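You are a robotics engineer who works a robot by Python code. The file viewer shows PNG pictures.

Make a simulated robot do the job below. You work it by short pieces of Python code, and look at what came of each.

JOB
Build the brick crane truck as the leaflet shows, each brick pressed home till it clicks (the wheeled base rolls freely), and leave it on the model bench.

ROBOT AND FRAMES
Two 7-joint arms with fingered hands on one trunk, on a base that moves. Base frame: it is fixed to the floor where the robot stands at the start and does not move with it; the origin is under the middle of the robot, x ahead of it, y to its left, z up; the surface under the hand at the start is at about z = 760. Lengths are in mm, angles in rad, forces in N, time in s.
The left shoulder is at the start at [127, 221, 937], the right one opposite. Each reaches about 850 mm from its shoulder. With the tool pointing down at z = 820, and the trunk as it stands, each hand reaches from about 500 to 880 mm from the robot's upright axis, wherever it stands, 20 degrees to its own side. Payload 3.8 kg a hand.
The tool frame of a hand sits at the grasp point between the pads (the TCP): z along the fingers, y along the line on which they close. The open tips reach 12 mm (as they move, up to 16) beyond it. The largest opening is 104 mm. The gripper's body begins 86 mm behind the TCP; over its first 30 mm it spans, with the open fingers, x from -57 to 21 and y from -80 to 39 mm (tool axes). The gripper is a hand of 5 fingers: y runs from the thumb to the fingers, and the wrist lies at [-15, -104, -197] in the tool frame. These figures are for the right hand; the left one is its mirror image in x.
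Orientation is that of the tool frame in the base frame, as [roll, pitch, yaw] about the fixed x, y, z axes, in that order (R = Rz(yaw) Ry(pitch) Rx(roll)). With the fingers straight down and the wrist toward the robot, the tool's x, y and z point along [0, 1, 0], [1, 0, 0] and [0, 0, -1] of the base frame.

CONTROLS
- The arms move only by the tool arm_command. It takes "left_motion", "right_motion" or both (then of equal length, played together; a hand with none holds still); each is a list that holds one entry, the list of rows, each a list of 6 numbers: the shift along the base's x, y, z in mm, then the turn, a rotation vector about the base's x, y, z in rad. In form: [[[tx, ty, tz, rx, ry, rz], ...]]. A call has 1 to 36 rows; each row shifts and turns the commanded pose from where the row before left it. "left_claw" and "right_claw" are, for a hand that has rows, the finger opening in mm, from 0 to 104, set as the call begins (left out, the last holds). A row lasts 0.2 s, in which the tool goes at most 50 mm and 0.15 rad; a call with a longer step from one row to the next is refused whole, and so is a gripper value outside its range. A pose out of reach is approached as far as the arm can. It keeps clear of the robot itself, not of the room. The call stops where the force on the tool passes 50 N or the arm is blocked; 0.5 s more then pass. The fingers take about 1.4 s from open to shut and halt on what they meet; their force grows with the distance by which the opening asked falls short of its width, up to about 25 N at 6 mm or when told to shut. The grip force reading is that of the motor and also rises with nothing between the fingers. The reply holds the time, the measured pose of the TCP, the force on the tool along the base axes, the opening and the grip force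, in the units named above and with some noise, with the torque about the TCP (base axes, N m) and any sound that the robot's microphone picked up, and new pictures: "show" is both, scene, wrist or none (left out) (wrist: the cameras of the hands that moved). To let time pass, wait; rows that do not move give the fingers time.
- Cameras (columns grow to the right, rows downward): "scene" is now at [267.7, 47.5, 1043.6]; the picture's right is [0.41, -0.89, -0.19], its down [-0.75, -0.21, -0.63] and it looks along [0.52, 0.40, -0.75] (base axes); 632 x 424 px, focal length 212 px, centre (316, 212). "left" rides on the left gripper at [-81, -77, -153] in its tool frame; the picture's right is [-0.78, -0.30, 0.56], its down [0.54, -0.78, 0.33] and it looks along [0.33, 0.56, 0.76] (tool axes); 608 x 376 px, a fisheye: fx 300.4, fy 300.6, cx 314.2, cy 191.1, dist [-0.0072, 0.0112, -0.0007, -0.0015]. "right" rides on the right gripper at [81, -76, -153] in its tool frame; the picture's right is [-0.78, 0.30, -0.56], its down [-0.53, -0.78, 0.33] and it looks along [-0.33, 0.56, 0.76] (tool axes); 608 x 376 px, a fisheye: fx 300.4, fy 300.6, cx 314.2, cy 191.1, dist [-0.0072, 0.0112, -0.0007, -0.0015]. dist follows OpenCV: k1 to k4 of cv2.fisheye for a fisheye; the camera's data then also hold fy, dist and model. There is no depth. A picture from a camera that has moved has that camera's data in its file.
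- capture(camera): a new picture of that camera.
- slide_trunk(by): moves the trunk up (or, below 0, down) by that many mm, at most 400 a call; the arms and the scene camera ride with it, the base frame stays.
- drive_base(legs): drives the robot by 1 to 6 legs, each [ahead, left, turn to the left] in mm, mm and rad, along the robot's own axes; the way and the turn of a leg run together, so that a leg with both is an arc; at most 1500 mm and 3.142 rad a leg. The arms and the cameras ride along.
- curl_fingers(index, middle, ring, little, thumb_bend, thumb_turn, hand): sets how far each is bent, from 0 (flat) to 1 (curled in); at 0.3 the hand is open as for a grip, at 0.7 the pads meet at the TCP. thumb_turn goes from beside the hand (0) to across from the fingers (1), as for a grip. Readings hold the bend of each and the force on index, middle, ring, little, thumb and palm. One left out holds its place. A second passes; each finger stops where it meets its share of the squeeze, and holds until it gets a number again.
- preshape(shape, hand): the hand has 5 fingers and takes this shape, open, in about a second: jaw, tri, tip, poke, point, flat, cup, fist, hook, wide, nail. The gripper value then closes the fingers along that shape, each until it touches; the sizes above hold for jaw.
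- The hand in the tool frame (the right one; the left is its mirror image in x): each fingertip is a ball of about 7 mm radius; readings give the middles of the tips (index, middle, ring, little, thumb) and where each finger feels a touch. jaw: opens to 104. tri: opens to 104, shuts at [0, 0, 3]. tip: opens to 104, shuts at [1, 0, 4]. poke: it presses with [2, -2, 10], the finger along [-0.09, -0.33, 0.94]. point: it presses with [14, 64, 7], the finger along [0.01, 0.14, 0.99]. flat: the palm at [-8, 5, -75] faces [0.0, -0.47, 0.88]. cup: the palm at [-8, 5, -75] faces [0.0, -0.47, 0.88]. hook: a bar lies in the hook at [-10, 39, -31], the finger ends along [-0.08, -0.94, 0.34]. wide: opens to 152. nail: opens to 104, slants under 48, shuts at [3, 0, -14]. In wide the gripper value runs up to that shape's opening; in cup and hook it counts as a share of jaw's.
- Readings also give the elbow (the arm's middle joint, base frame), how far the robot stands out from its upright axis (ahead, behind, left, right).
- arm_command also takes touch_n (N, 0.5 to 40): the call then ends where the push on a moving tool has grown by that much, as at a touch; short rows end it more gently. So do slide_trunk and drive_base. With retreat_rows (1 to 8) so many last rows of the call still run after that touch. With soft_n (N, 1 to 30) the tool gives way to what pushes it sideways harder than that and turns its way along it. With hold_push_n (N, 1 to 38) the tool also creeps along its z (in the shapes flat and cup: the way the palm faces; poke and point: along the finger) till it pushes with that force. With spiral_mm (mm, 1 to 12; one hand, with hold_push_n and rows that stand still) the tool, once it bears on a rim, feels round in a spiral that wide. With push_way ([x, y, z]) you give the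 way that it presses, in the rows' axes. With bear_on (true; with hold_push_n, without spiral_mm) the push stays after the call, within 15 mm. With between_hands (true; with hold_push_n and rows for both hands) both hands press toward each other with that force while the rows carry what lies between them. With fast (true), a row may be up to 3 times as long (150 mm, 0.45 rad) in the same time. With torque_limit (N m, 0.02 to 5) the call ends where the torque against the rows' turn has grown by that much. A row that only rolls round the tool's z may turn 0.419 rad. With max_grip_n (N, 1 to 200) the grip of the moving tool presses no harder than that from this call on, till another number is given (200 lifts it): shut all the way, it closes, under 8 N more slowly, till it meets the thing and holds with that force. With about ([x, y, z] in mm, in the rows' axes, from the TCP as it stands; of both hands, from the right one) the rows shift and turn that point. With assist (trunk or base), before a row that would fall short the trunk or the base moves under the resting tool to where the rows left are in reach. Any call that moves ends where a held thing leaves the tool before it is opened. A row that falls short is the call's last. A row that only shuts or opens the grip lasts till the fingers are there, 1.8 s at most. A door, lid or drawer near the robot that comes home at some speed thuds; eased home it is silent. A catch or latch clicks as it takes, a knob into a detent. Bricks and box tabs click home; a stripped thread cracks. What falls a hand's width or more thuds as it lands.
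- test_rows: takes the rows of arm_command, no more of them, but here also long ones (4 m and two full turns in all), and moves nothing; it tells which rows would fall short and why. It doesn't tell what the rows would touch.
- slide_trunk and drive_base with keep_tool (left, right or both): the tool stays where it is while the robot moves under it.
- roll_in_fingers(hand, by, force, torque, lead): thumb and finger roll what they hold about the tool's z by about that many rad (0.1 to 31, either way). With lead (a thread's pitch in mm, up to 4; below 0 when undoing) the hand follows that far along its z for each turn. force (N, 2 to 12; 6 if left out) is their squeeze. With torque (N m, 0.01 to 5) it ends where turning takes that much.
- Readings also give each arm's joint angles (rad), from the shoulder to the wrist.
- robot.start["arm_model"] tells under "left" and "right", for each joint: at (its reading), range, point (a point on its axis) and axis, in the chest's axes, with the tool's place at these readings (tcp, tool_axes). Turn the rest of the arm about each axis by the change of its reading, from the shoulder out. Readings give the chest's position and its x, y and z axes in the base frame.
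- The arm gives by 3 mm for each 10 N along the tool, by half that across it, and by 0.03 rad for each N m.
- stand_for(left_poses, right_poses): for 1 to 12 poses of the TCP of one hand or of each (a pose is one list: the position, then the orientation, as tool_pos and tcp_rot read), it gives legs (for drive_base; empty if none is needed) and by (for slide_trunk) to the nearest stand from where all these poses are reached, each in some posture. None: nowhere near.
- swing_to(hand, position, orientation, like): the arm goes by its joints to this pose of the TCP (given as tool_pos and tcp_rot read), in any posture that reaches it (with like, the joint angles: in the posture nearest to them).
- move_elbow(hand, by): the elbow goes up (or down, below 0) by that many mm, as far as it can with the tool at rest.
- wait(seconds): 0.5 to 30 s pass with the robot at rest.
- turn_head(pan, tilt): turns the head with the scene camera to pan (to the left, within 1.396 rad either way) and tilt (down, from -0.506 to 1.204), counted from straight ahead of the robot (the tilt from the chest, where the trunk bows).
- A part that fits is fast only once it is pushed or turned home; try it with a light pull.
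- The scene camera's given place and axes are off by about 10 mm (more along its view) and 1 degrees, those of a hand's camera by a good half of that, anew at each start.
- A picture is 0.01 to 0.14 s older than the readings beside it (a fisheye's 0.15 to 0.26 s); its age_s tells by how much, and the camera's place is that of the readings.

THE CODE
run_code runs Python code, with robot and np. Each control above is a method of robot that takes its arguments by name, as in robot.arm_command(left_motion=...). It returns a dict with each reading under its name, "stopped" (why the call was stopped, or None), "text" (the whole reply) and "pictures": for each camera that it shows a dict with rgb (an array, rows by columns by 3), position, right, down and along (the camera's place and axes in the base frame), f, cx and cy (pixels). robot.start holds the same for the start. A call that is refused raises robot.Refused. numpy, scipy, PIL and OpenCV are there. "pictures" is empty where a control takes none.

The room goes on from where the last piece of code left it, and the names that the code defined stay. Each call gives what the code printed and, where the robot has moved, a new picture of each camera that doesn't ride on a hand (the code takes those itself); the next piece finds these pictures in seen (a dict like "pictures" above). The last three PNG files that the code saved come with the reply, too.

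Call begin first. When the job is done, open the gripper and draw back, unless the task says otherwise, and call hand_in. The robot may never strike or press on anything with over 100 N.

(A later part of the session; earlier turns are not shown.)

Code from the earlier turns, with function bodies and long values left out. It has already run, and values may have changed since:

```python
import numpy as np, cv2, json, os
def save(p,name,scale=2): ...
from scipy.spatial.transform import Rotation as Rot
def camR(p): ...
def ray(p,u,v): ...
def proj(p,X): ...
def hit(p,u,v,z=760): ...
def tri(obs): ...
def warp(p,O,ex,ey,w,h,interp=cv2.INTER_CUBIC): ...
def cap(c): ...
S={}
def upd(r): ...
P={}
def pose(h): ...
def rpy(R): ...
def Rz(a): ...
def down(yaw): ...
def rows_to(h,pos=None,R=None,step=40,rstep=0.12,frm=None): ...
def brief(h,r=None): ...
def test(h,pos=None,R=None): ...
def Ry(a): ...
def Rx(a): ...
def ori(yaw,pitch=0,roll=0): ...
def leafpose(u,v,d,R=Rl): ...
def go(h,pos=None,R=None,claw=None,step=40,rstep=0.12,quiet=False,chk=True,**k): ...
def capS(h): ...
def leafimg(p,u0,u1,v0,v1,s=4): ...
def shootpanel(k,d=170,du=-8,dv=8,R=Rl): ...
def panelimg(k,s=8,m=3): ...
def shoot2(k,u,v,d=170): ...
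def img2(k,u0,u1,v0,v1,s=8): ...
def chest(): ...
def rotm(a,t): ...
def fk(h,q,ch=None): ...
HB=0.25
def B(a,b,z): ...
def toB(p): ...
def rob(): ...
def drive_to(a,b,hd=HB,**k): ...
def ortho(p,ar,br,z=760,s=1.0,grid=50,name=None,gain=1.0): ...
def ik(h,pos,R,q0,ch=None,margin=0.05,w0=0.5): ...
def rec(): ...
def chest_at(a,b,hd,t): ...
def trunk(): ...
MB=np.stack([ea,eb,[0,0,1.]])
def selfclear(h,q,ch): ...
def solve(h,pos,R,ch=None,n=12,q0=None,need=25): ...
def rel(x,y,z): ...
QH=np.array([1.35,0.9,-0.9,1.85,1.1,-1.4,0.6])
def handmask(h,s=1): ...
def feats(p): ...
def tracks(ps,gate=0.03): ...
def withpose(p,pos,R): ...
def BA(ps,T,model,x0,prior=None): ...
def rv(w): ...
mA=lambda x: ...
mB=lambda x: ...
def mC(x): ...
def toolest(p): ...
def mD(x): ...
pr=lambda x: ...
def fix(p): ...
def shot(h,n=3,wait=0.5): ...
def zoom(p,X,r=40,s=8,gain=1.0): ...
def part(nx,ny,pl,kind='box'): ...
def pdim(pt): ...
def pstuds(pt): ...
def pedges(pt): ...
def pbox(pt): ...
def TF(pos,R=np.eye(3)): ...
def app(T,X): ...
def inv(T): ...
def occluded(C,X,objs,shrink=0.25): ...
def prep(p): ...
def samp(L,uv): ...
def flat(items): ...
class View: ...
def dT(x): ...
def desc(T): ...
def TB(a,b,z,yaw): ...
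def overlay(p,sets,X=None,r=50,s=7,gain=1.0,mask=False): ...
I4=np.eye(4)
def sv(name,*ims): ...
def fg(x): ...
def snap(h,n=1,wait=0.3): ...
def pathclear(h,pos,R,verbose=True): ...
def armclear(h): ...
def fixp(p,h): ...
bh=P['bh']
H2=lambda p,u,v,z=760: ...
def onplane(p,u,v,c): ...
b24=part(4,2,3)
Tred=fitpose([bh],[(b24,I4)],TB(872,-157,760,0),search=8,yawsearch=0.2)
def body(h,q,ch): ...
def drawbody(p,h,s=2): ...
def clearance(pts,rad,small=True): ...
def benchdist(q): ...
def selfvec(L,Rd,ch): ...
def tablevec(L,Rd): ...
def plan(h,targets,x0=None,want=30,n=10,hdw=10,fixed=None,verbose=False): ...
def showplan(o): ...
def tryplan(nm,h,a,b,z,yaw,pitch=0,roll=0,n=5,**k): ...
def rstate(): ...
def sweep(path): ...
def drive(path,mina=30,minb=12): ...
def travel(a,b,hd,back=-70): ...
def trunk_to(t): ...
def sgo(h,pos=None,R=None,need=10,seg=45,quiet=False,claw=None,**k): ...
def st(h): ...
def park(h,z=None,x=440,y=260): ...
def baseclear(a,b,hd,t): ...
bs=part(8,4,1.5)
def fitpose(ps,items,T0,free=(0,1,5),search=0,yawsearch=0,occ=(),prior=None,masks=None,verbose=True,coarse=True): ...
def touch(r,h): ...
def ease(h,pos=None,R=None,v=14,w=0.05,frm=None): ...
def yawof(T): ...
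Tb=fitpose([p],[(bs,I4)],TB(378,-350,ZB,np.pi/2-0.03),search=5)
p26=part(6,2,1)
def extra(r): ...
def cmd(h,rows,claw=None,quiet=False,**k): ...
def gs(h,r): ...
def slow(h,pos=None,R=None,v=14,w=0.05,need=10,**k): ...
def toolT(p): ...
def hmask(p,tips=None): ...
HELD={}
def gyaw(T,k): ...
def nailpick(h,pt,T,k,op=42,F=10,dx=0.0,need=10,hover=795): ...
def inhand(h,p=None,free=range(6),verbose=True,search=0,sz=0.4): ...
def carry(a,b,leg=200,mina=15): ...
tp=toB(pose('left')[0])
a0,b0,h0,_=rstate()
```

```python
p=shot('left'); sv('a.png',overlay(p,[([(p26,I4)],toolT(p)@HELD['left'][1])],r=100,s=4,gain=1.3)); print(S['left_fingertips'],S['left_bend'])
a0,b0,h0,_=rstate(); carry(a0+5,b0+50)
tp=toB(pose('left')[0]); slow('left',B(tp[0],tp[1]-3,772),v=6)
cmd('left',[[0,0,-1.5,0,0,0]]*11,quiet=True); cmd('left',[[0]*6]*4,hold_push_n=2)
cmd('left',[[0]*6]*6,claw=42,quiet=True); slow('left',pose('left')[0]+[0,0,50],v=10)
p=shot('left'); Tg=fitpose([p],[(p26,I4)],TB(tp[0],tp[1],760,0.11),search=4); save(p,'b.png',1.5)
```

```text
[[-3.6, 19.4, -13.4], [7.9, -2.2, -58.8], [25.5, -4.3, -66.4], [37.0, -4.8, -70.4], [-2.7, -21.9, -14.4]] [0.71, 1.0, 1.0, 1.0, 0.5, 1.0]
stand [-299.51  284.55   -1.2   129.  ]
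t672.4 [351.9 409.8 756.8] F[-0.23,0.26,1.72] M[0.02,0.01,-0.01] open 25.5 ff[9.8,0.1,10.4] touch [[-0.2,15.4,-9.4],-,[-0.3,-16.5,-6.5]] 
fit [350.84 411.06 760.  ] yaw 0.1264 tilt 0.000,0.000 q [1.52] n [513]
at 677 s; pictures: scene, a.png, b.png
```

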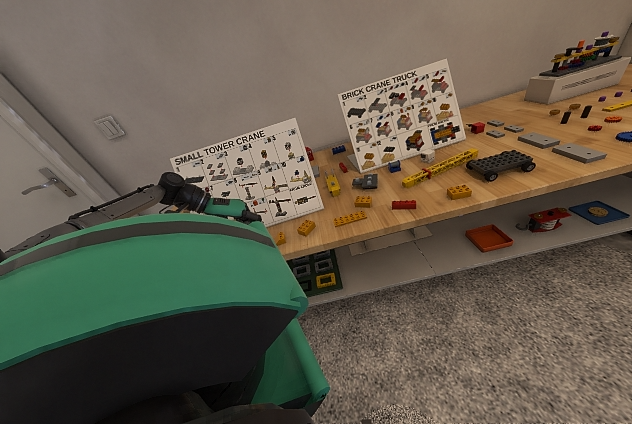

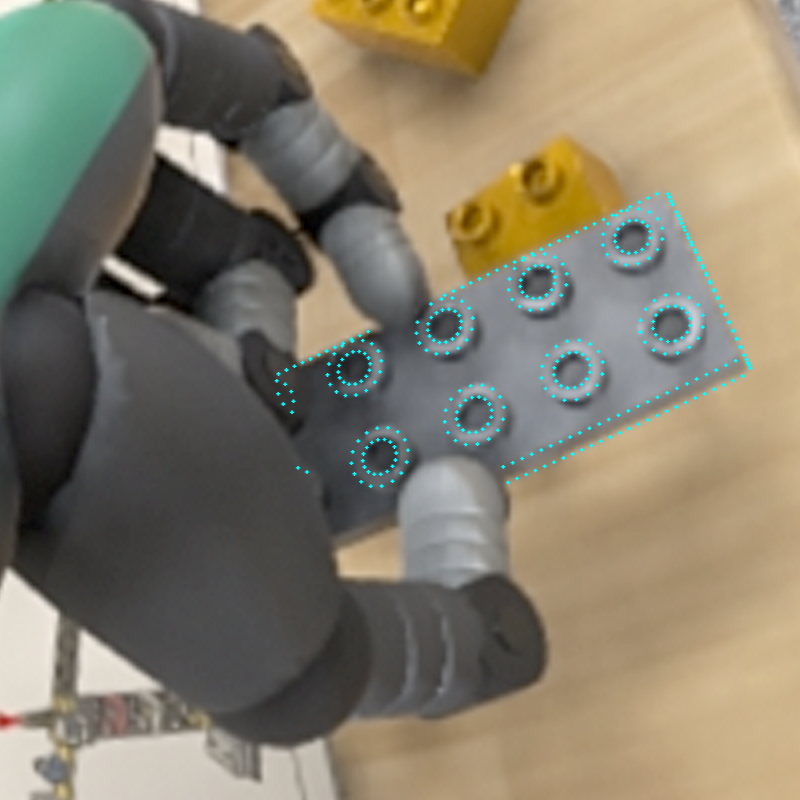

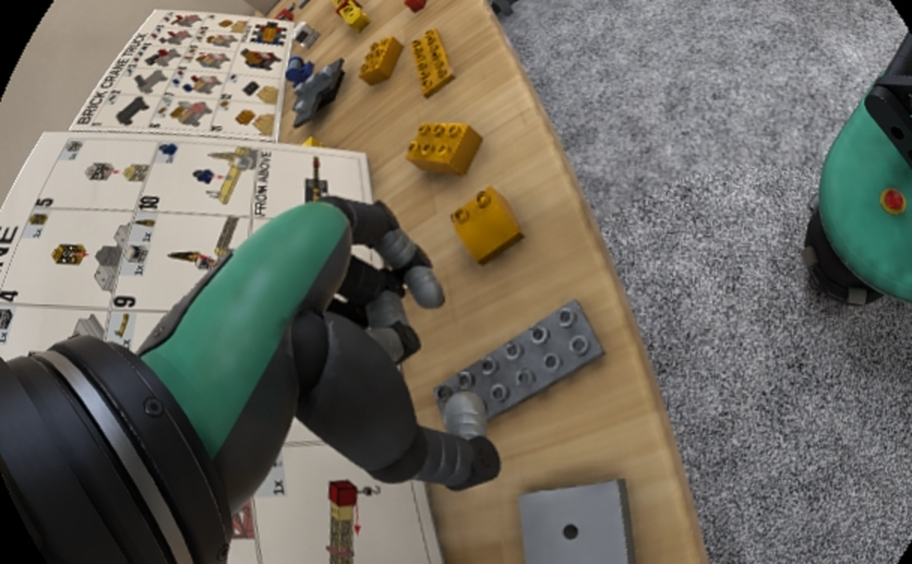

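```python
sgo('left',B(330,380,900),down(HB-1.2),quiet=True); sgo('left',B(250,300,1100),down(HB-1.3),quiet=True); park('left'); trunk_to(150)
drive([(-230,300,-1.2),(-230,300,0),(-210,540,0)])
upd(robot.turn_head(pan=-0.2,tilt=0.6))
sgo('left',rel(380,380,1130),down(HB+0.1),quiet=True)
sgo('right',B(330,390,950),down(gyaw(Tg,1)),quiet=True,claw=42)
nailpick('right',p26,Tg,1,dx=-1.5); st('right')
slow('right',pose('right')[0]+[0,0,35],v=5); inhand('right')
```

```text
['left hand out of reach, approached as far as the arm can: row 2 (row 2: joint 2, 5 at its end (1 is at the shoulder); short by 4.0 mm and 0.017 rad)']
Traceback (most recent call last):
  File "code77", line 2, in <module>
    sgo('left',B(330,380,900),down(HB-1.2),quiet=True); sgo('left',B(250,300,1100),down(HB-1.3),quiet=True); park('left'); trunk_to(150)
    ~~~^^^^^^^^^^^^^^^^^^^^^^^^^^^^^^^^^^^^^^^^^^^^^^^
  File "code39", line 52, in sgo
    r=go(h,pi,Ri,quiet=True,claw=claw,step=25,**k)
  File "code7", line 7, in go
    raise RuntimeError(t)
RuntimeError: left hand would fall short: row 1, 2 (row 1: joint 2, 5 at its end (1 is at the shoulder); short by 18.0 mm and 0.052 rad; another posture of the arm reaches the last pose; with assist the robot looks for a place from which the rows are in reach)
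at 678 s; pictures: scene
```

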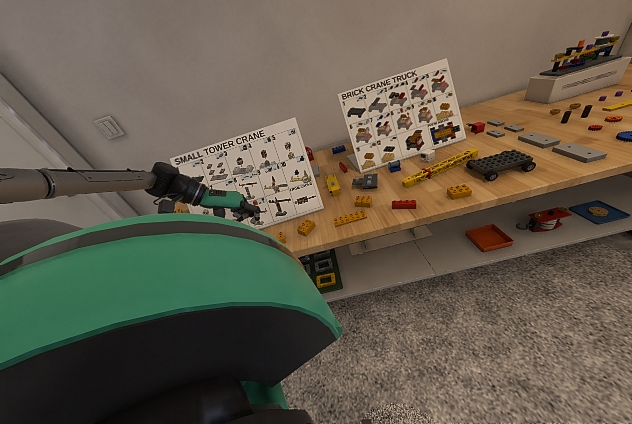

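```python
st('left')
trunk_to(330); st('left')
a0,b0,h0,_=rstate(); drive([(a0-130,b0,h0)])
def home(h,z=None,x=440,y=260):
    sg=1 if h=='left' else -1; z=z or max(1130,chest()[0][2]-60)
    pos=rel(x,sg*y,z); R=down(rob()[1]-sg*0.4); q,e=ik(h,pos,R,QH)
    r=upd(robot.swing_to(hand=h,position=pos.tolist(),orientation=rpy(R),like=q.tolist())); 
    if r['stopped']: print(r['stopped'])
    st(h)
home('left')
```

```text
left [345.13 400.98 834.5 ] yaw -1.3768 tilt 0.005,-0.002 clear (71, 33) F [-0.5, -0.2, -0.5] open 42.2 grip 0.0 q [ 1.21  2.57 -1.68  1.69  2.85 -0.98 -1.63]
left [ 346.15  400.1  1035.  ] yaw -1.3788 tilt 0.005,-0.003 clear (166, 33) F [0.6, -0.4, -0.1] open 42.2 grip 0.1 q [ 1.51  2.46 -1.63  1.7   2.22 -1.1  -1.14]
stand [-426.1   282.71   -1.19  328.  ] sweep 388 171
left [ -20.76  -29.58 1196.9 ] yaw -1.5928 tilt -0.005,0.002 clear (471, 5) F [-0.8, -0.1, 0.2] open 42.2 grip 0.0 q [ 1.34  1.32 -0.82  2.07  1.53 -1.42  0.33]
at 686 s; pictures: scene
```

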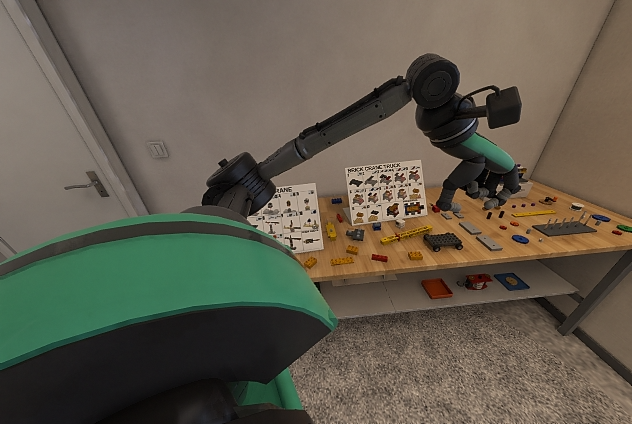

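```python
drive([(-426,283,0),(-210,540,0)])
upd(robot.turn_head(pan=-0.2,tilt=0.6))
sgo('left',rel(380,380,1280),down(HB+0.1),quiet=True); trunk_to(150)
sgo('right',B(330,390,950),down(gyaw(Tg,1)),quiet=True,claw=42)
nailpick('right',p26,Tg,1,dx=-1.5); st('right')
slow('right',pose('right')[0]+[0,0,35],v=5); inhand('right')
```

```text
stand [-208.89  532.33    0.01  324.  ] sweep 270 395
fit [352.   410.63 760.  ] yaw 0.1237 tilt 0.000,0.000 q [1.5] n [492]
fit [351.86 410.43 760.  ] yaw 0.1238 tilt 0.000,0.000 q [1.44] n [412]
offset [-0.59  0.28  2.92]
t711.4 [350.6 410.6 753.9] F[0.17,0.12,1.41] M[0.05,0.0,-0.03] open 42.3 ff[2.0,0.0,0.5] touch [[5.4,25.2,-6.4],-,[-1.4,-23.0,-7.3]] 
t713.5 [350.3 410.5 753.9] F[-0.07,0.07,3.21] M[0.01,0.05,0.05] open 26.7 ff[12.2,0.1,11.0] touch [[-0.1,15.2,-9.2],-,[-1.2,-17.4,-9.0]] 
t715.0 [351.3 410.9 761. ] F[0.07,0.19,-0.14] M[-0.03,0.01,-0.03] open 26.3 ff[9.6,0.1,9.6] touch [[-0.3,15.0,-10.2],-,[-0.5,-16.5,-9.1]] 
in hand [-0.91 -0.49 -6.51] change [-0.59 -0.49  0.01] [ 0.016 -0.04  -0.014] q 1.39 | world [352.1  410.74 767.22] yaw 0.1099 tilt 0.016,-0.040
right [351.25 410.77 760.9 ] yaw 1.6914 tilt 0.003,0.000 clear (34, 33) F [0.7, 0.1, -0.1] open 26.3 grip 10.0 q [ 1.09  0.57 -0.74  1.38  1.5  -1.52 -1.15]
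in hand [-1.37 -0.4  -6.5 ] change [ 0.46  0.09 -0.03] [-0.003 -0.016  0.027] q 1.4 | world [352.08 409.72 802.03] yaw 0.1367 tilt 0.012,-0.056
at 718 s; pictures: scene, a.png
```

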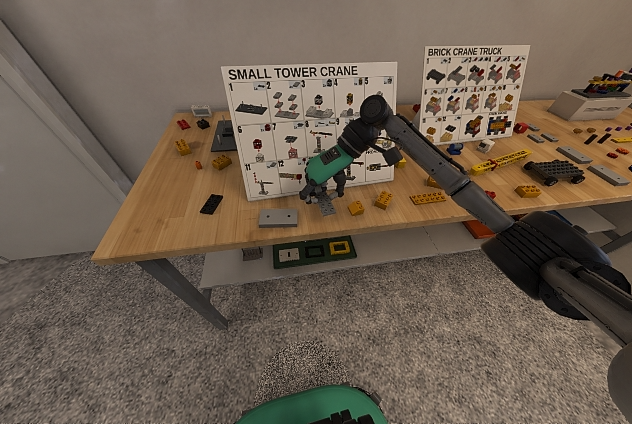

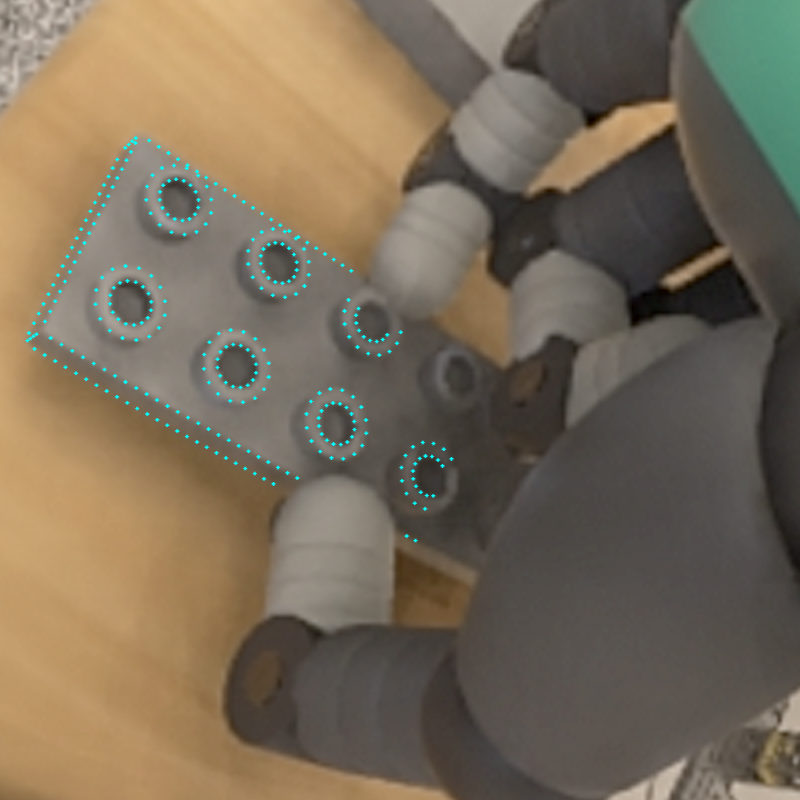

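```python
TK=TF(np.r_[Tb[:2,3],792.2],Rz(yawof(Tb)-np.pi)); ASM=[(bs,TF([0,0,-9.6]))]
def slot(i0,i1,j0,j1,lev,yaw): return TF([((i0+i1+1)/2-4)*16,((j0+j1+1)/2-2)*16,lev*6.4],Rz(yaw))
slow('right',pose('right')[0]+[0,0,12],v=5)
a0,b0,h0,_=rstate(); tp=toB(pose('right')[0]); carry(a0,b0-500); 
a1,b1,_,_=rstate(); tp=toB(pose('right')[0]); carry(a1+378.6-tp[0],b1-349-tp[1])
def measure(h,p=None,search=0,show=True,verbose=True,zfree=True,r=110):
    global TK
    p=p or shot(h); occ=[]
    if h in HELD: p,Th=inhand(h,p,verbose=verbose); occ=[(HELD[h][0],Th)]
    pr=lambda T:8*(T[2,3]-792.2)**2/0.5**2/2
    T0=TK.copy(); T0[2,3]=792.2
    T=fitpose([p],ASM,T0,search=search,yawsearch=0.05 if search>3 else 0,occ=occ,verbose=False)
    T=fitpose([p],ASM,T,free=(0,1,2,5) if zfree else (0,1,5),occ=occ,prior=pr,verbose=verbose,coarse=False); TK=T
    if show: sv('a.png',overlay(p,[(ASM,TK)]+([([(HELD[h][0],I4)],Th)] if occ else []),X=p['tool'][0]+[0,0,-10],r=r,s=4,gain=1.4))
    return p
def offset(h,p,tgt):
    Th=toolT(p)@HELD[h][1]; best=None
    for k in(0,1):
        D=inv(TK@tgt@TF([0,0,0],Rz(np.pi*k)))@Th; w=Rot.from_matrix(D[:3,:3]).as_rotvec()
        if best is None or abs(w[2])<abs(best[1][2]): best=(TK@tgt@TF([0,0,0],Rz(np.pi*k)),w)
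    G_=best[0]; d=G_[:3,3]-Th[:3,3]; w=Rot.from_matrix(G_[:3,:3]@Th[:3,:3].T).as_rotvec()
    return d,w,Th
p=measure('right',search=6); tgt=slot(3,4,-1,4,0,np.pi/2); d,w,Th=offset('right',p,tgt); print(toB(d),w); st('right')
```

```text
stand [-212.31   29.86    0.02  150.  ]
stand [-185.11 -228.2     0.02  150.  ]
in hand [-1.54 -0.37 -6.53] change [0.17 0.04 0.02] [ 0.002 -0.023  0.056] q 1.59 | world [ 376.38 -348.39  813.81] yaw 0.1970 tilt 0.010,-0.080
fit [ 379.   -348.56  792.85] yaw -1.6160 tilt 0.000,0.000 q [1.34] n [638]
[  2.623  -0.173 -20.954] [-0.036  0.073 -0.242]
right [ 374.57 -348.3   807.  ] yaw 1.6964 tilt 0.001,0.001 clear (193, 35) F [-0.4, -0.7, -0.4] open 26.3 grip 9.8 q [ 1.15  0.58 -0.71  1.42  1.53 -1.59 -1.08]
at 729 s; pictures: scene, a.png
```

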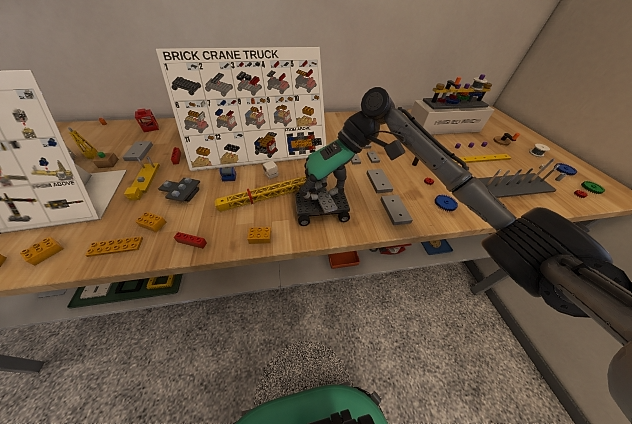

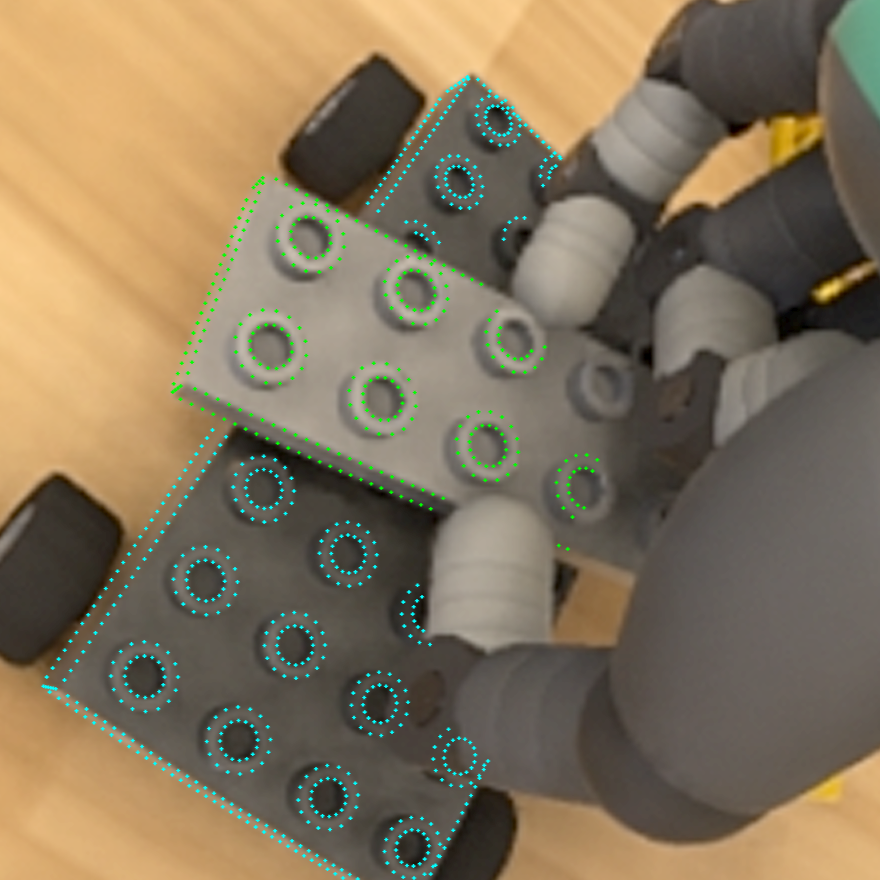

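```python
def rowsrel(d,w,v=5,wv=0.04):
    n=max(1,int(np.ceil(max(np.linalg.norm(d)/v,np.linalg.norm(w)/wv))))
    wt=np.r_[0.3,0.7,np.ones(n-1),0.7,0.3] if n>=3 else np.ones(n+1); wt=wt/wt.sum()
    return [list(map(float,np.r_[d,w]*k)) for k in wt]
def align(h,tgt,hover,n=3,p=None,off=(0,0),tol=0.3,tilt=1.0,r=110):
    for it in range(n+1):
        p=p or measure(h,verbose=False,r=r)
        d,w,Th=offset(h,p,TF([off[0],off[1],0])@tgt); d=d+[0,0,hover]
        print('  err',toB(d).round(2),(MB@w).round(3),'truck',desc(TK)[:40],'inhand',HELD[h][1][:3,3].round(2))
        if it==n or (np.abs(d[:2]).max()<tol and abs(d[2])<0.8 and abs(w[2])<0.008 and np.abs(w[:2]).max()*tilt<0.02): break
        w=w*[tilt,tilt,1]; arm=p['tool'][0]-Th[:3,3]; dd=d+rv(w)@arm-arm
        cmd(h,rowsrel(dd,w),quiet=True); p=None
    return p,d,w
p,d,w=align('right',tgt,8,p=p)
```

```text
err [  2.62  -0.17 -12.95] [-0.016  0.08  -0.242] truck [ 379.   -348.56  792.85] yaw -1.6160 ti inhand [-1.54 -0.37 -6.53]
  err [ 0.19 -0.37  0.28] [-0.003 -0.006  0.014] truck [ 379.72 -349.43  792.18] yaw -1.6167 ti inhand [-1.04 -0.27 -6.55]
  err [ 0.65  0.85 -0.27] [-0.009 -0.001  0.06 ] truck [ 379.06 -349.36  792.96] yaw -1.6168 ti inhand [-0.33 -0.43 -6.57]
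  err [ 0.44 -0.47  0.31] [ 0.    -0.001 -0.011] truck [ 379.37 -348.72  792.46] yaw -1.6169 ti inhand [-0.24 -0.53 -6.59]
at 735 s; pictures: scene, a.png
```

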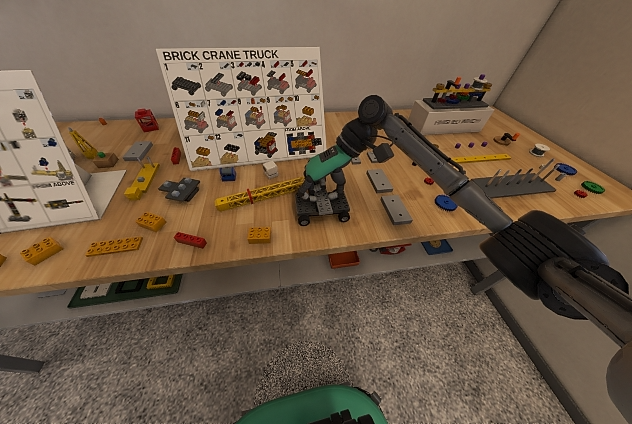

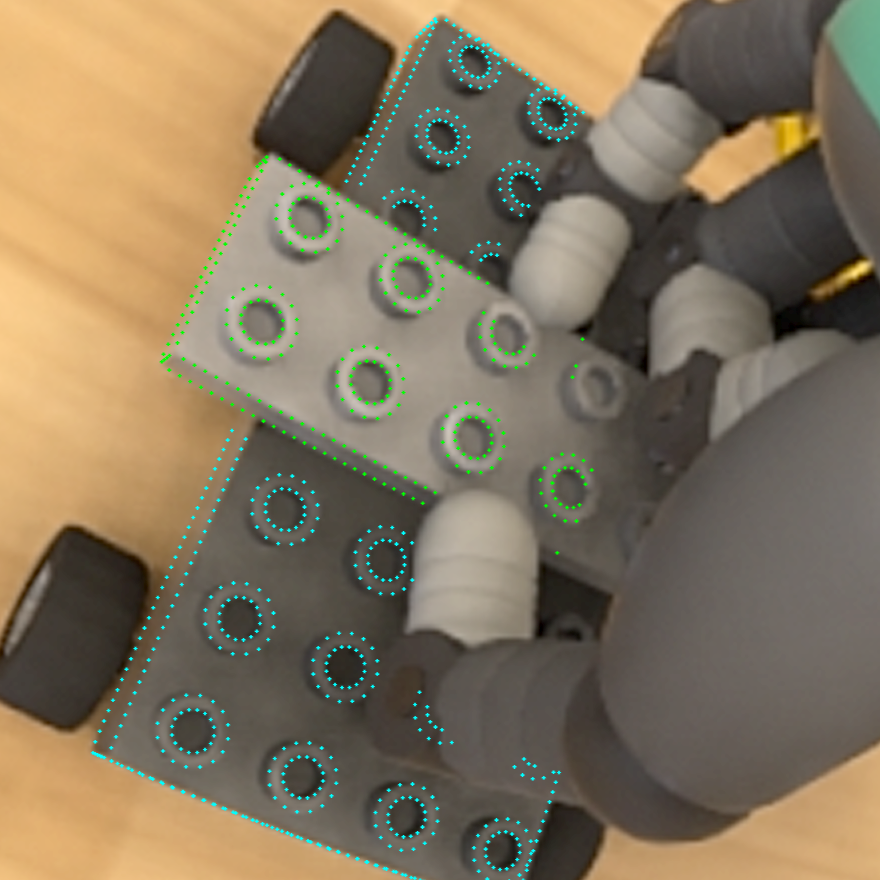

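```python
r=cmd('right',[[d[0],d[1],-1,0,0,w[2]]]+[[0,0,-0.7,0,0,0]]*12,touch_n=2)
p,d,w=align('right',tgt,0,n=0)
r=cmd('right',[[0]*6]*5,hold_push_n=4)
p,d,w=align('right',tgt,0,n=0)
```

```text
t737.4 [ 377.5 -348.6  788.8] F[-0.4,-0.5,1.1] M[0.01,0.01,0.0] open 26.3 ff[11.3,0.0,10.7] touch [[-0.5,16.0,-8.9],-,[0.3,-16.8,-9.1]] TOUCHSTOP
  err [-0.01 -0.41 -3.16] [-0.014 -0.009 -0.004] truck [ 378.57 -348.95  792.14] yaw -1.6158 ti inhand [-0.61 -0.44 -6.6 ]
t739.2 [ 377.6 -349.2  788.6] F[-0.24,0.12,3.16] M[0.04,0.0,-0.01] open 26.3 ff[12.7,0.1,11.5] touch [[0.0,15.9,-8.1],-,[-0.1,-17.1,-8.9]] 
  err [ 0.1  -0.35 -3.19] [-0.019 -0.01  -0.004] truck [ 378.56 -349.64  792.14] yaw -1.6150 ti inhand [-0.42 -0.53 -6.63]
at 740 s; pictures: scene, a.png
```

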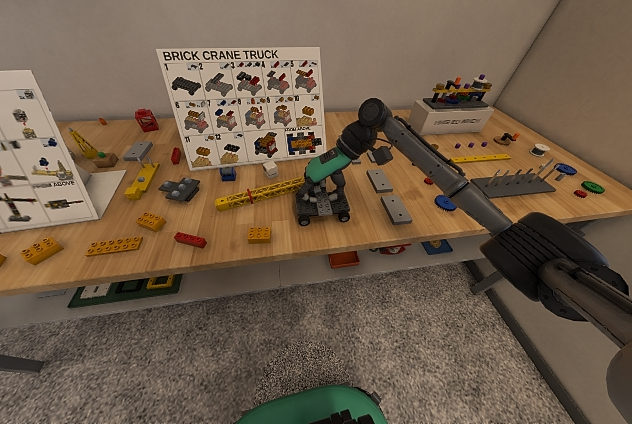

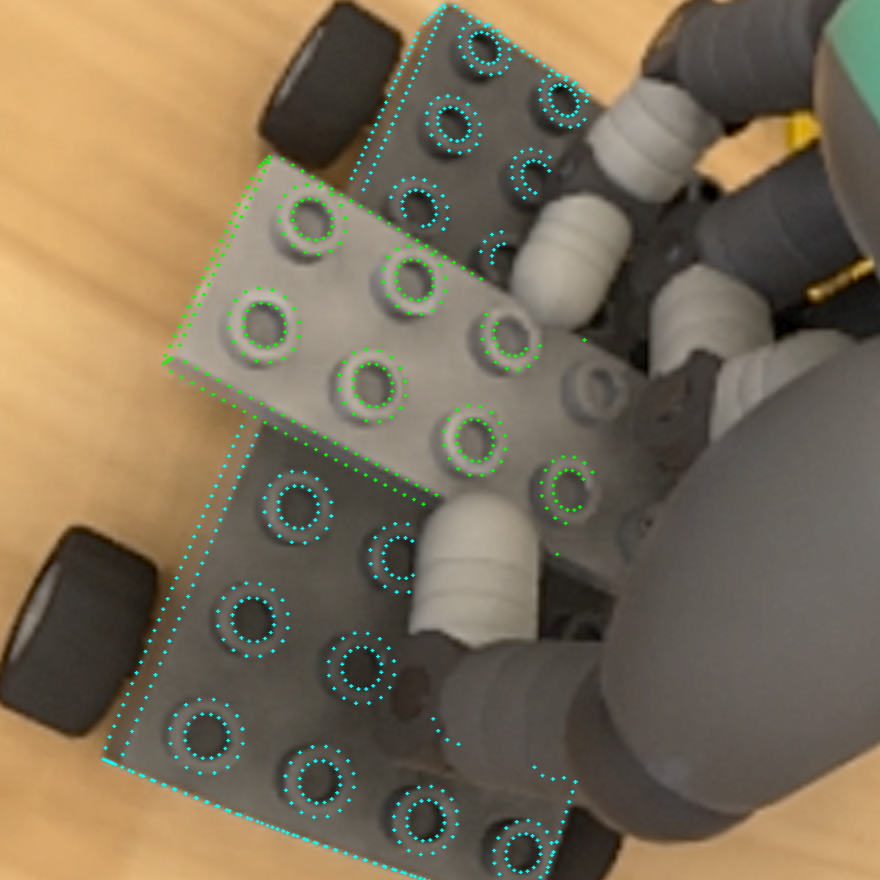

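```python
def checkpart(h,pt,tgt,p=None,dz=0,r=90,free=range(6),show=True):
    global TK
    p=p or shot(h); G_=TK@tgt; T=fitpose([p],[(pt,I4)],G_@TF([0,0,dz]),free=free,occ=[(a,TK@b) for a,b in ASM],verbose=False)
    pr=lambda T:8*(T[2,3]-792.2)**2/0.5**2/2; T0=TK.copy(); T0[2,3]=792.2
    TK=fitpose([p],ASM,T0,free=(0,1,2,5),occ=[(pt,T)],prior=pr,verbose=False,search=3)
    T=fitpose([p],[(pt,I4)],T,free=free,occ=[(a,TK@b) for a,b in ASM],verbose=False,coarse=False)
    D=inv(TK@tgt)@T; print('part vs seat (seat axes)',D[:3,3].round(2),Rot.from_matrix(D[:3,:3]).as_rotvec().round(3),'truck',desc(TK))
    if show: sv('a.png',overlay(p,[(ASM,TK),([(pt,I4)],T)],X=T[:3,3],r=r,s=4.5,gain=1.4))
    return p,T
cmd('right',[[0,0,0.6,0,0,0]]+[[0]*6]*6,claw=38); HELD.pop('right')
slow('right',pose('right')[0]+[0,0,25],v=4)
slow('right',pose('right')[0]+B(25,0,15),down(HB+1.5),v=10)
p,T=checkpart('right',p26,tgt,dz=2)
```

```text
t742.4 [ 377.7 -348.8  789.1] F[-0.66,0.07,3.35] M[0.08,0.01,-0.01] open 36.1 ff[4.2,0.0,0.0] touch [[4.5,23.0,-6.3],-,-] 
part vs seat (seat axes) [ 4.36  0.77 -2.6 ] [-0.118 -0.182 -0.087] truck [ 375.69 -348.78  792.05] yaw -1.6191 tilt 0.000,0.000
at 747 s; pictures: scene, a.png
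```

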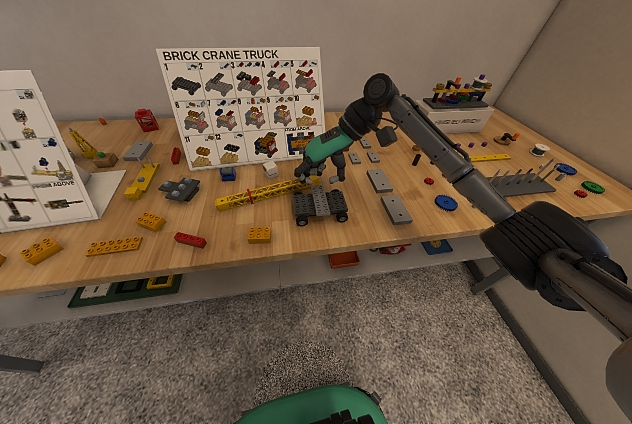

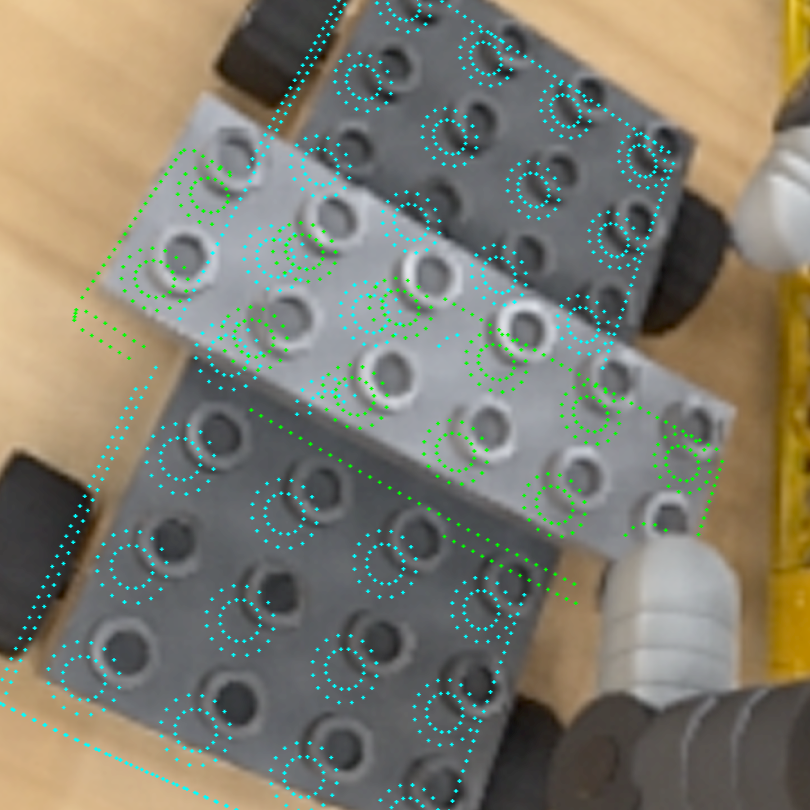

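```python
def findtruck(p,items=None,occ=(),rng_=7):
    items=items or ASM; T0=TK.copy(); T0[2,3]=792.2; best=(-1e9,None)
    for x0 in np.arange(-rng_,rng_+.1,7):
        v=View(p,items,T0@TF([x0,0,0]),occ)
        for x in np.arange(x0-3.5,x0+3.6,1.0):
            for y in(-3,-1.5,0,1.5,3):
                for yw in(-0.03,0,0.03):
                    T=T0@TF([x,y,0],Rz(yw)); s=v.score(T,1.2)/max(v.w.sum(),1)
                    if s>best[0]: best=(s,T)
    T=fitpose([p],items,best[1],occ=occ,verbose=False)
    return fitpose([p],items,T,free=(0,1,2,5),occ=occ,prior=lambda T:4*(T[2,3]-792.2)**2/0.25,verbose=False,coarse=False)
def qual(p,items,T,occ=()): v=View(p,items,T,occ); return round(v.score(T)/max(v.w.sum(),1),2)
def checkpart(h,pt,tgt,p=None,dz=0,r=90,free=range(6),show=True,rng_=7):
    global TK
    p=p or shot(h); TK=findtruck(p,ASM+[(pt,tgt@TF([0,0,dz]))],rng_=rng_); T=TK@tgt@TF([0,0,dz])
    TK=fitpose([p],ASM,TK,free=(0,1,2,5),occ=[(pt,T)],prior=lambda T:4*(T[2,3]-792.2)**2/0.25,verbose=False,coarse=False)
    oc=[(a,TK@b) for a,b in ASM]
    Tz=fitpose([p],[(pt,I4)],TK@tgt@TF([0,0,dz]),free=(2,),occ=oc,verbose=False); zz=(inv(TK@tgt)@Tz)[2,3]
    T=fitpose([p],[(pt,I4)],Tz,free=free,occ=oc,verbose=False)
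    D=inv(TK@tgt)@T; print(f'height only {zz:.2f} q {qual(p,[(pt,I4)],Tz,oc)} | free',D[:3,3].round(2),Rot.from_matrix(D[:3,:3]).as_rotvec().round(3),'q',qual(p,[(pt,I4)],T,oc),'| truck',desc(TK)[:38],'q',qual(p,ASM,TK,[(pt,T)]))
    if show: sv('a.png',overlay(p,[(ASM,TK),([(pt,I4)],T)],X=T[:3,3],r=r,s=4.5,gain=1.4))
    return p,T
def measure(h,p=None,search=7,show=True,verbose=True,r=110):
    global TK
    p=p or shot(h); occ=[]
    if h in HELD: p,Th=inhand(h,p,verbose=verbose); occ=[(HELD[h][0],Th)]
    TK=findtruck(p,occ=occ,rng_=search)
    if verbose: print('truck',desc(TK),'q',qual(p,ASM,TK,occ))
    if show: sv('a.png',overlay(p,[(ASM,TK)]+([([(HELD[h][0],I4)],Th)] if occ else []),X=p['tool'][0]+[0,0,-10],r=r,s=4,gain=1.4))
    return p
TK[:2,3]=B(378.6,-349,0)[:2]
p,T=checkpart('right',p26,tgt,p=p,dz=2.5)
```

```text
height only 3.58 q 1.67 | free [-0.02  0.15  3.58] [ 0.018 -0.001 -0.001] q 1.68 | truck [ 379.34 -343.38  792.41] yaw -1.6149  q 1.54
at 747 s; pictures: a.png
```

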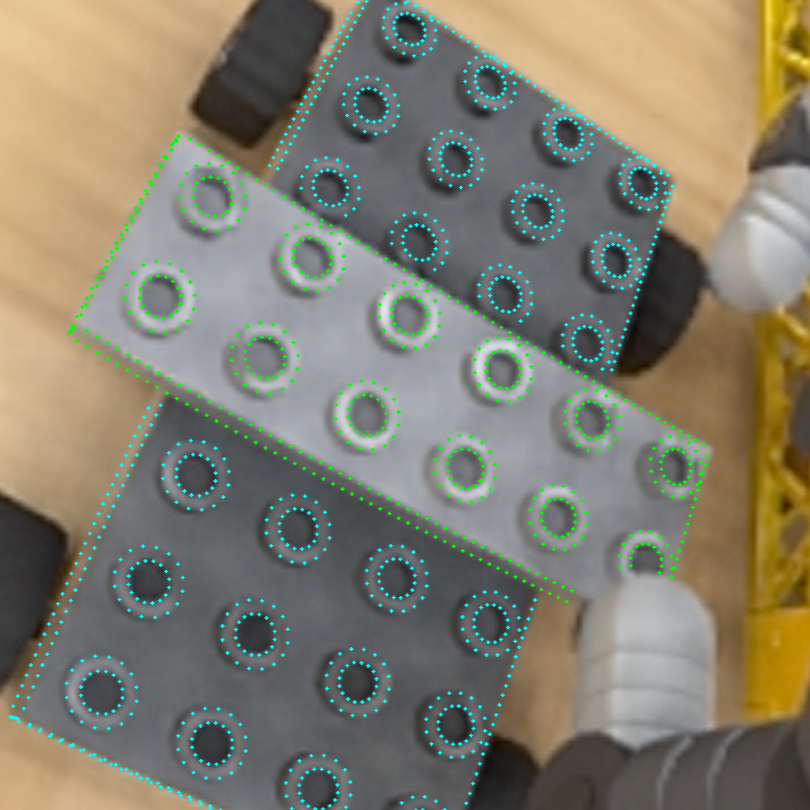

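```python
sgo('right',np.r_[T[:2,3],850],down(HB+0.6),quiet=True)
upd(robot.preshape(shape='poke',hand='right')); print(S['right_fingertips'])
Rp=ori(HB+0.0,0.3); tip=np.array(S['right_fingertips'][0])
def tcp_for(X,R,tip): return X-R@tip
sgo('right',tcp_for(T[:3,3]+[0,0,35],Rp,tip),Rp,quiet=True)
p,T=checkpart('right',p26,tgt,dz=3.5); tip=np.array(S['right_fingertips'][0])
slow('right',tcp_for(T[:3,3]+[0,0,19],Rp,tip),Rp,v=5)
r=cmd('right',[[0,0,-1,0,0,0]]*12,touch_n=3)
for F in(10,18):
    r=cmd('right',[[0]*6]*6,hold_push_n=F,push_way=[0,0,-1]); print(S['right_fingertips'][0])
p,T=checkpart('right',p26,tgt,dz=2)
```

```text
[[1.7, 3.7, 3.6], [-8.8, -4.1, -42.6], [-25.6, -6.2, -48.9], [-38.1, -9.5, -54.9], [10.9, -0.2, -39.5]]
height only 3.62 q 1.51 | free [-0.36  0.11  4.09] [-0.014  0.002  0.001] q 1.52 | truck [ 379.2  -342.37  792.57] yaw -1.6160  q 1.34
t756.6 [ 377.4 -345.   812. ] F[0.1,0.4,1.0] M[0.05,-0.01,0.04] open 0.0 ff[1.9,0.0,0.1] touch [[2.4,2.5,10.1],-,-] TOUCHSTOP
t758.4 [ 376.3 -345.5  811.2] F[-1.3,-0.22,8.56] M[0.04,-0.05,0.0] open 0.0 ff[14.7,0.1,0.0] touch [[2.5,3.5,10.3],-,-] 
[1.8, 1.4, 3.1]
t760.1 [ 379.9 -345.6  809.4] F[-0.91,-0.25,15.85] M[0.09,-0.1,-0.02] open 0.0 ff[20.6,0.0,0.0] touch [[4.5,2.3,9.1],-,-] 
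[1.6, -1.1, 1.7]
height only 0.61 q 1.02 | free [-0.69  0.17  1.79] [-0.057  0.004  0.002] q 1.16 | truck [ 378.71 -343.53  792.62] yaw -1.6172  q 1.3
at 761 s; pictures: scene, a.png
```

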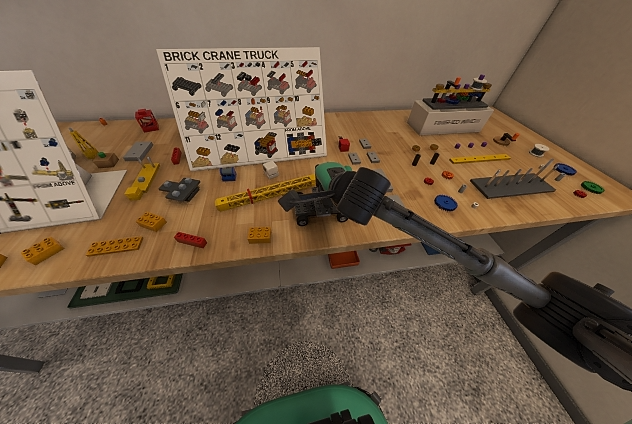

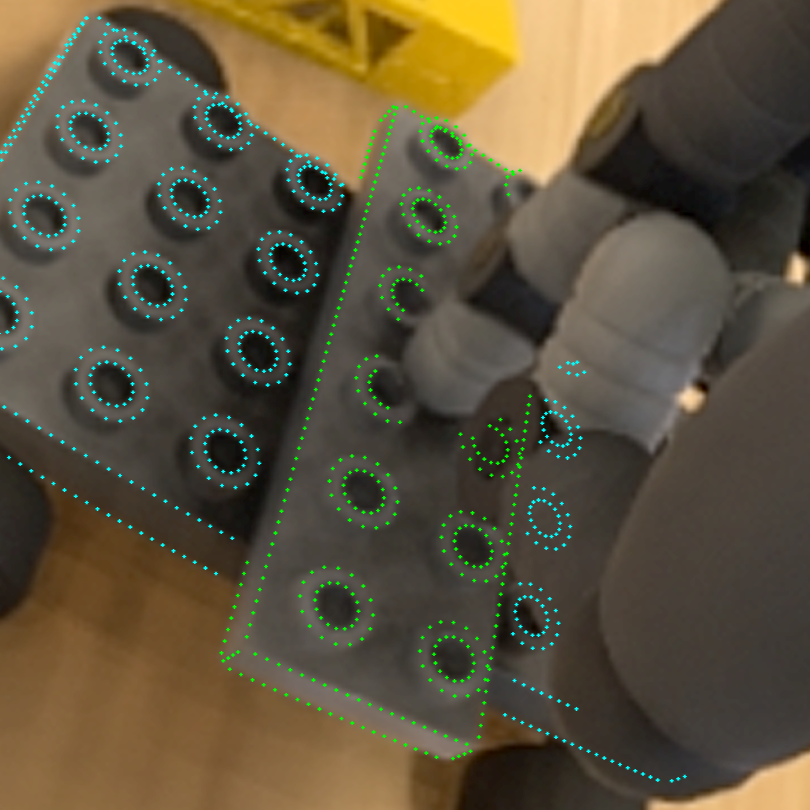

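```python
def clicked(r): return 'click' in r['text'].lower()
for F in(24,30,36):
    r=cmd('right',[[0]*6]*6,hold_push_n=F,push_way=[0,0,-1]); print(S['right_fingertips'][0])
    if clicked(r): print(r['text']); break
p,T=checkpart('right',p26,tgt,dz=0.5)
```

```text
['heard: click']
t763.0 [ 378.7 -344.3  807.8] F[3.44,0.66,22.35] M[0.14,0.07,0.02] open 0.0 ff[26.1,0.0,0.0] touch [[6.2,-5.1,6.9],-,-] 
[2.4, -4.0, 0.5]
clock: 763.0
left_tool_pos: [139.6, 198.9, 1099.8]
left_tcp_rot: [3.141, 0.004, 1.919]
left_wrist_force: [-0.2, 1.1, 0.1]
left_mean force: [0.05, 0.25, -0.16]
left_moment: [0.0, 0.02, 0.03]
left_opening: 42.2
left_grip_force: 0.0
left_shape: nail
left_bend: [0.63, 0.93, 0.95, 0.96, 0.42, 1.0]
left_finger forces: [0.0, 0.0, 0.0, 0.0, 0.1, 0.1]
left_fingertips: [[-2.7, 28.2, -13.9], [8.5, -3.1, -48.3], [24.4, -7.4, -54.9], [37.0, -8.4, -61.8], [-2.1, -28.2, -14.0]]
left_joint angles: [1.332, 1.906, -0.363, 2.157, 1.838, -1.506, 0.511]
left_elbow: [-240.0, 218.5, 1127.9]
right_tool_pos: [452.1, -239.9, 807.8]
right_tcp_rot: [2.823, -0.013, 1.821]
right_wrist_force: [2.9, 0.4, 23.3]
right_mean force: [3.44, 0.66, 22.35]
right_moment: [0.14, 0.07, 0.02]
right_opening: 0.0
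right_grip_force: 0.1
right_shape: poke
right_bend: [0.74, 0.93, 0.95, 0.96, 1.0, 1.0]
right_finger forces: [26.1, 0.0, 0.1, 0.0, 0.0, 0.0]
right_fingertips: [[2.4, -4.0, 0.5], [-8.6, -3.8, -46.9], [-25.0, -6.5, -55.1], [-37.0, -9.0, -62.0], [6.2, -3.1, -40.9]]
right_touch: [[6.2, -5.1, 6.9], -, -, -, -]
right_joint angles: [0.764, 0.709, -0.768, 2.152, 0.124, -1.354, 0.981]
right_elbow: [187.9, -591.8, 869.7]
right joints allow a turn about the tool's z of: [1.571, -4.014]
trunk travel left (down, up): [-150.0, 306.0]
robot x, y, heading: [-123.0, -266.7, 0.269]
stands out: [595.0, 374.0, 575.0, 469.0]
chest position: [-85.1, -256.6, 1072.3]
chest axes: [[0.9362, 0.2564, -0.2405], [-0.2643, 0.9644, -0.0006], [0.2318, 0.0641, 0.9706]]
head pan, tilt: [-0.202, 0.599]
heard: click
stops so far: 1
height only 0.25 q 1.21 | free [-0.04 -0.03  0.33] [-0.012 -0.003  0.008] q 1.26 | truck [ 378.87 -342.03  792.2 ] yaw -1.6189  q 1.31
at 764 s; pictures: scene, a.png
```

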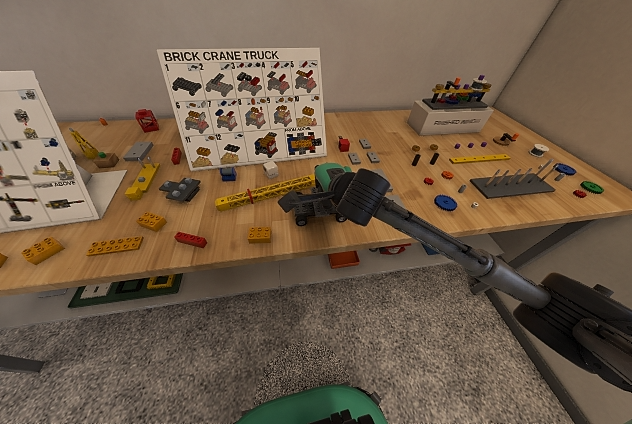

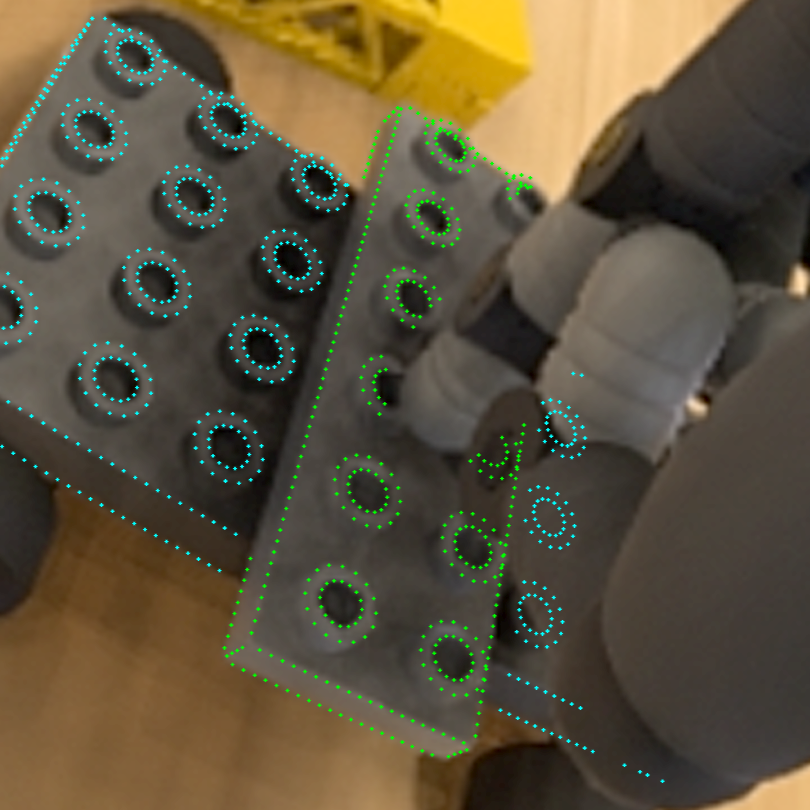

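```python
cmd('right',[[0,0,1.5,0,0,0]]*8+[[0,0,6,0,0,0]]*5,quiet=True)
slow('right',pose('right')[0]+B(15,-25,0),down(HB),v=10)
p,T=checkpart('right',p26,tgt,dz=0); ASM.append((p26,tgt))
park('right'); park('left')
b1_=P['b1']
Tblk=fitpose([bh,b1_],[(b24,I4)],TB(872,-237,760,0.55),search=6,yawsearch=0.15); Tred=fitpose([bh,b1_],[(b24,I4)],Tred)
sv('b.png',overlay(bh,[([(b24,I4)],Tred),([(b24,I4)],Tblk)],X=B(870,-195,770),r=45,s=6,gain=1.5))
```

```text
height only 0.06 q 1.63 | free [ 0.09 -0.19 -0.2 ] [-0.012 -0.009  0.005] q 1.65 | truck [ 376.59 -344.75  792.36] yaw -1.6165  q 1.49
fit [ 868.22 -237.89  760.  ] yaw 0.5148 tilt 0.000,0.000 q [1.17, 0.99] n [472, 474]
fit [ 871.13 -159.94  760.  ] yaw -0.0597 tilt 0.000,0.000 q [1.07, 1.07] n [472, 472]
at 775 s; pictures: scene, a.png, b.png
```

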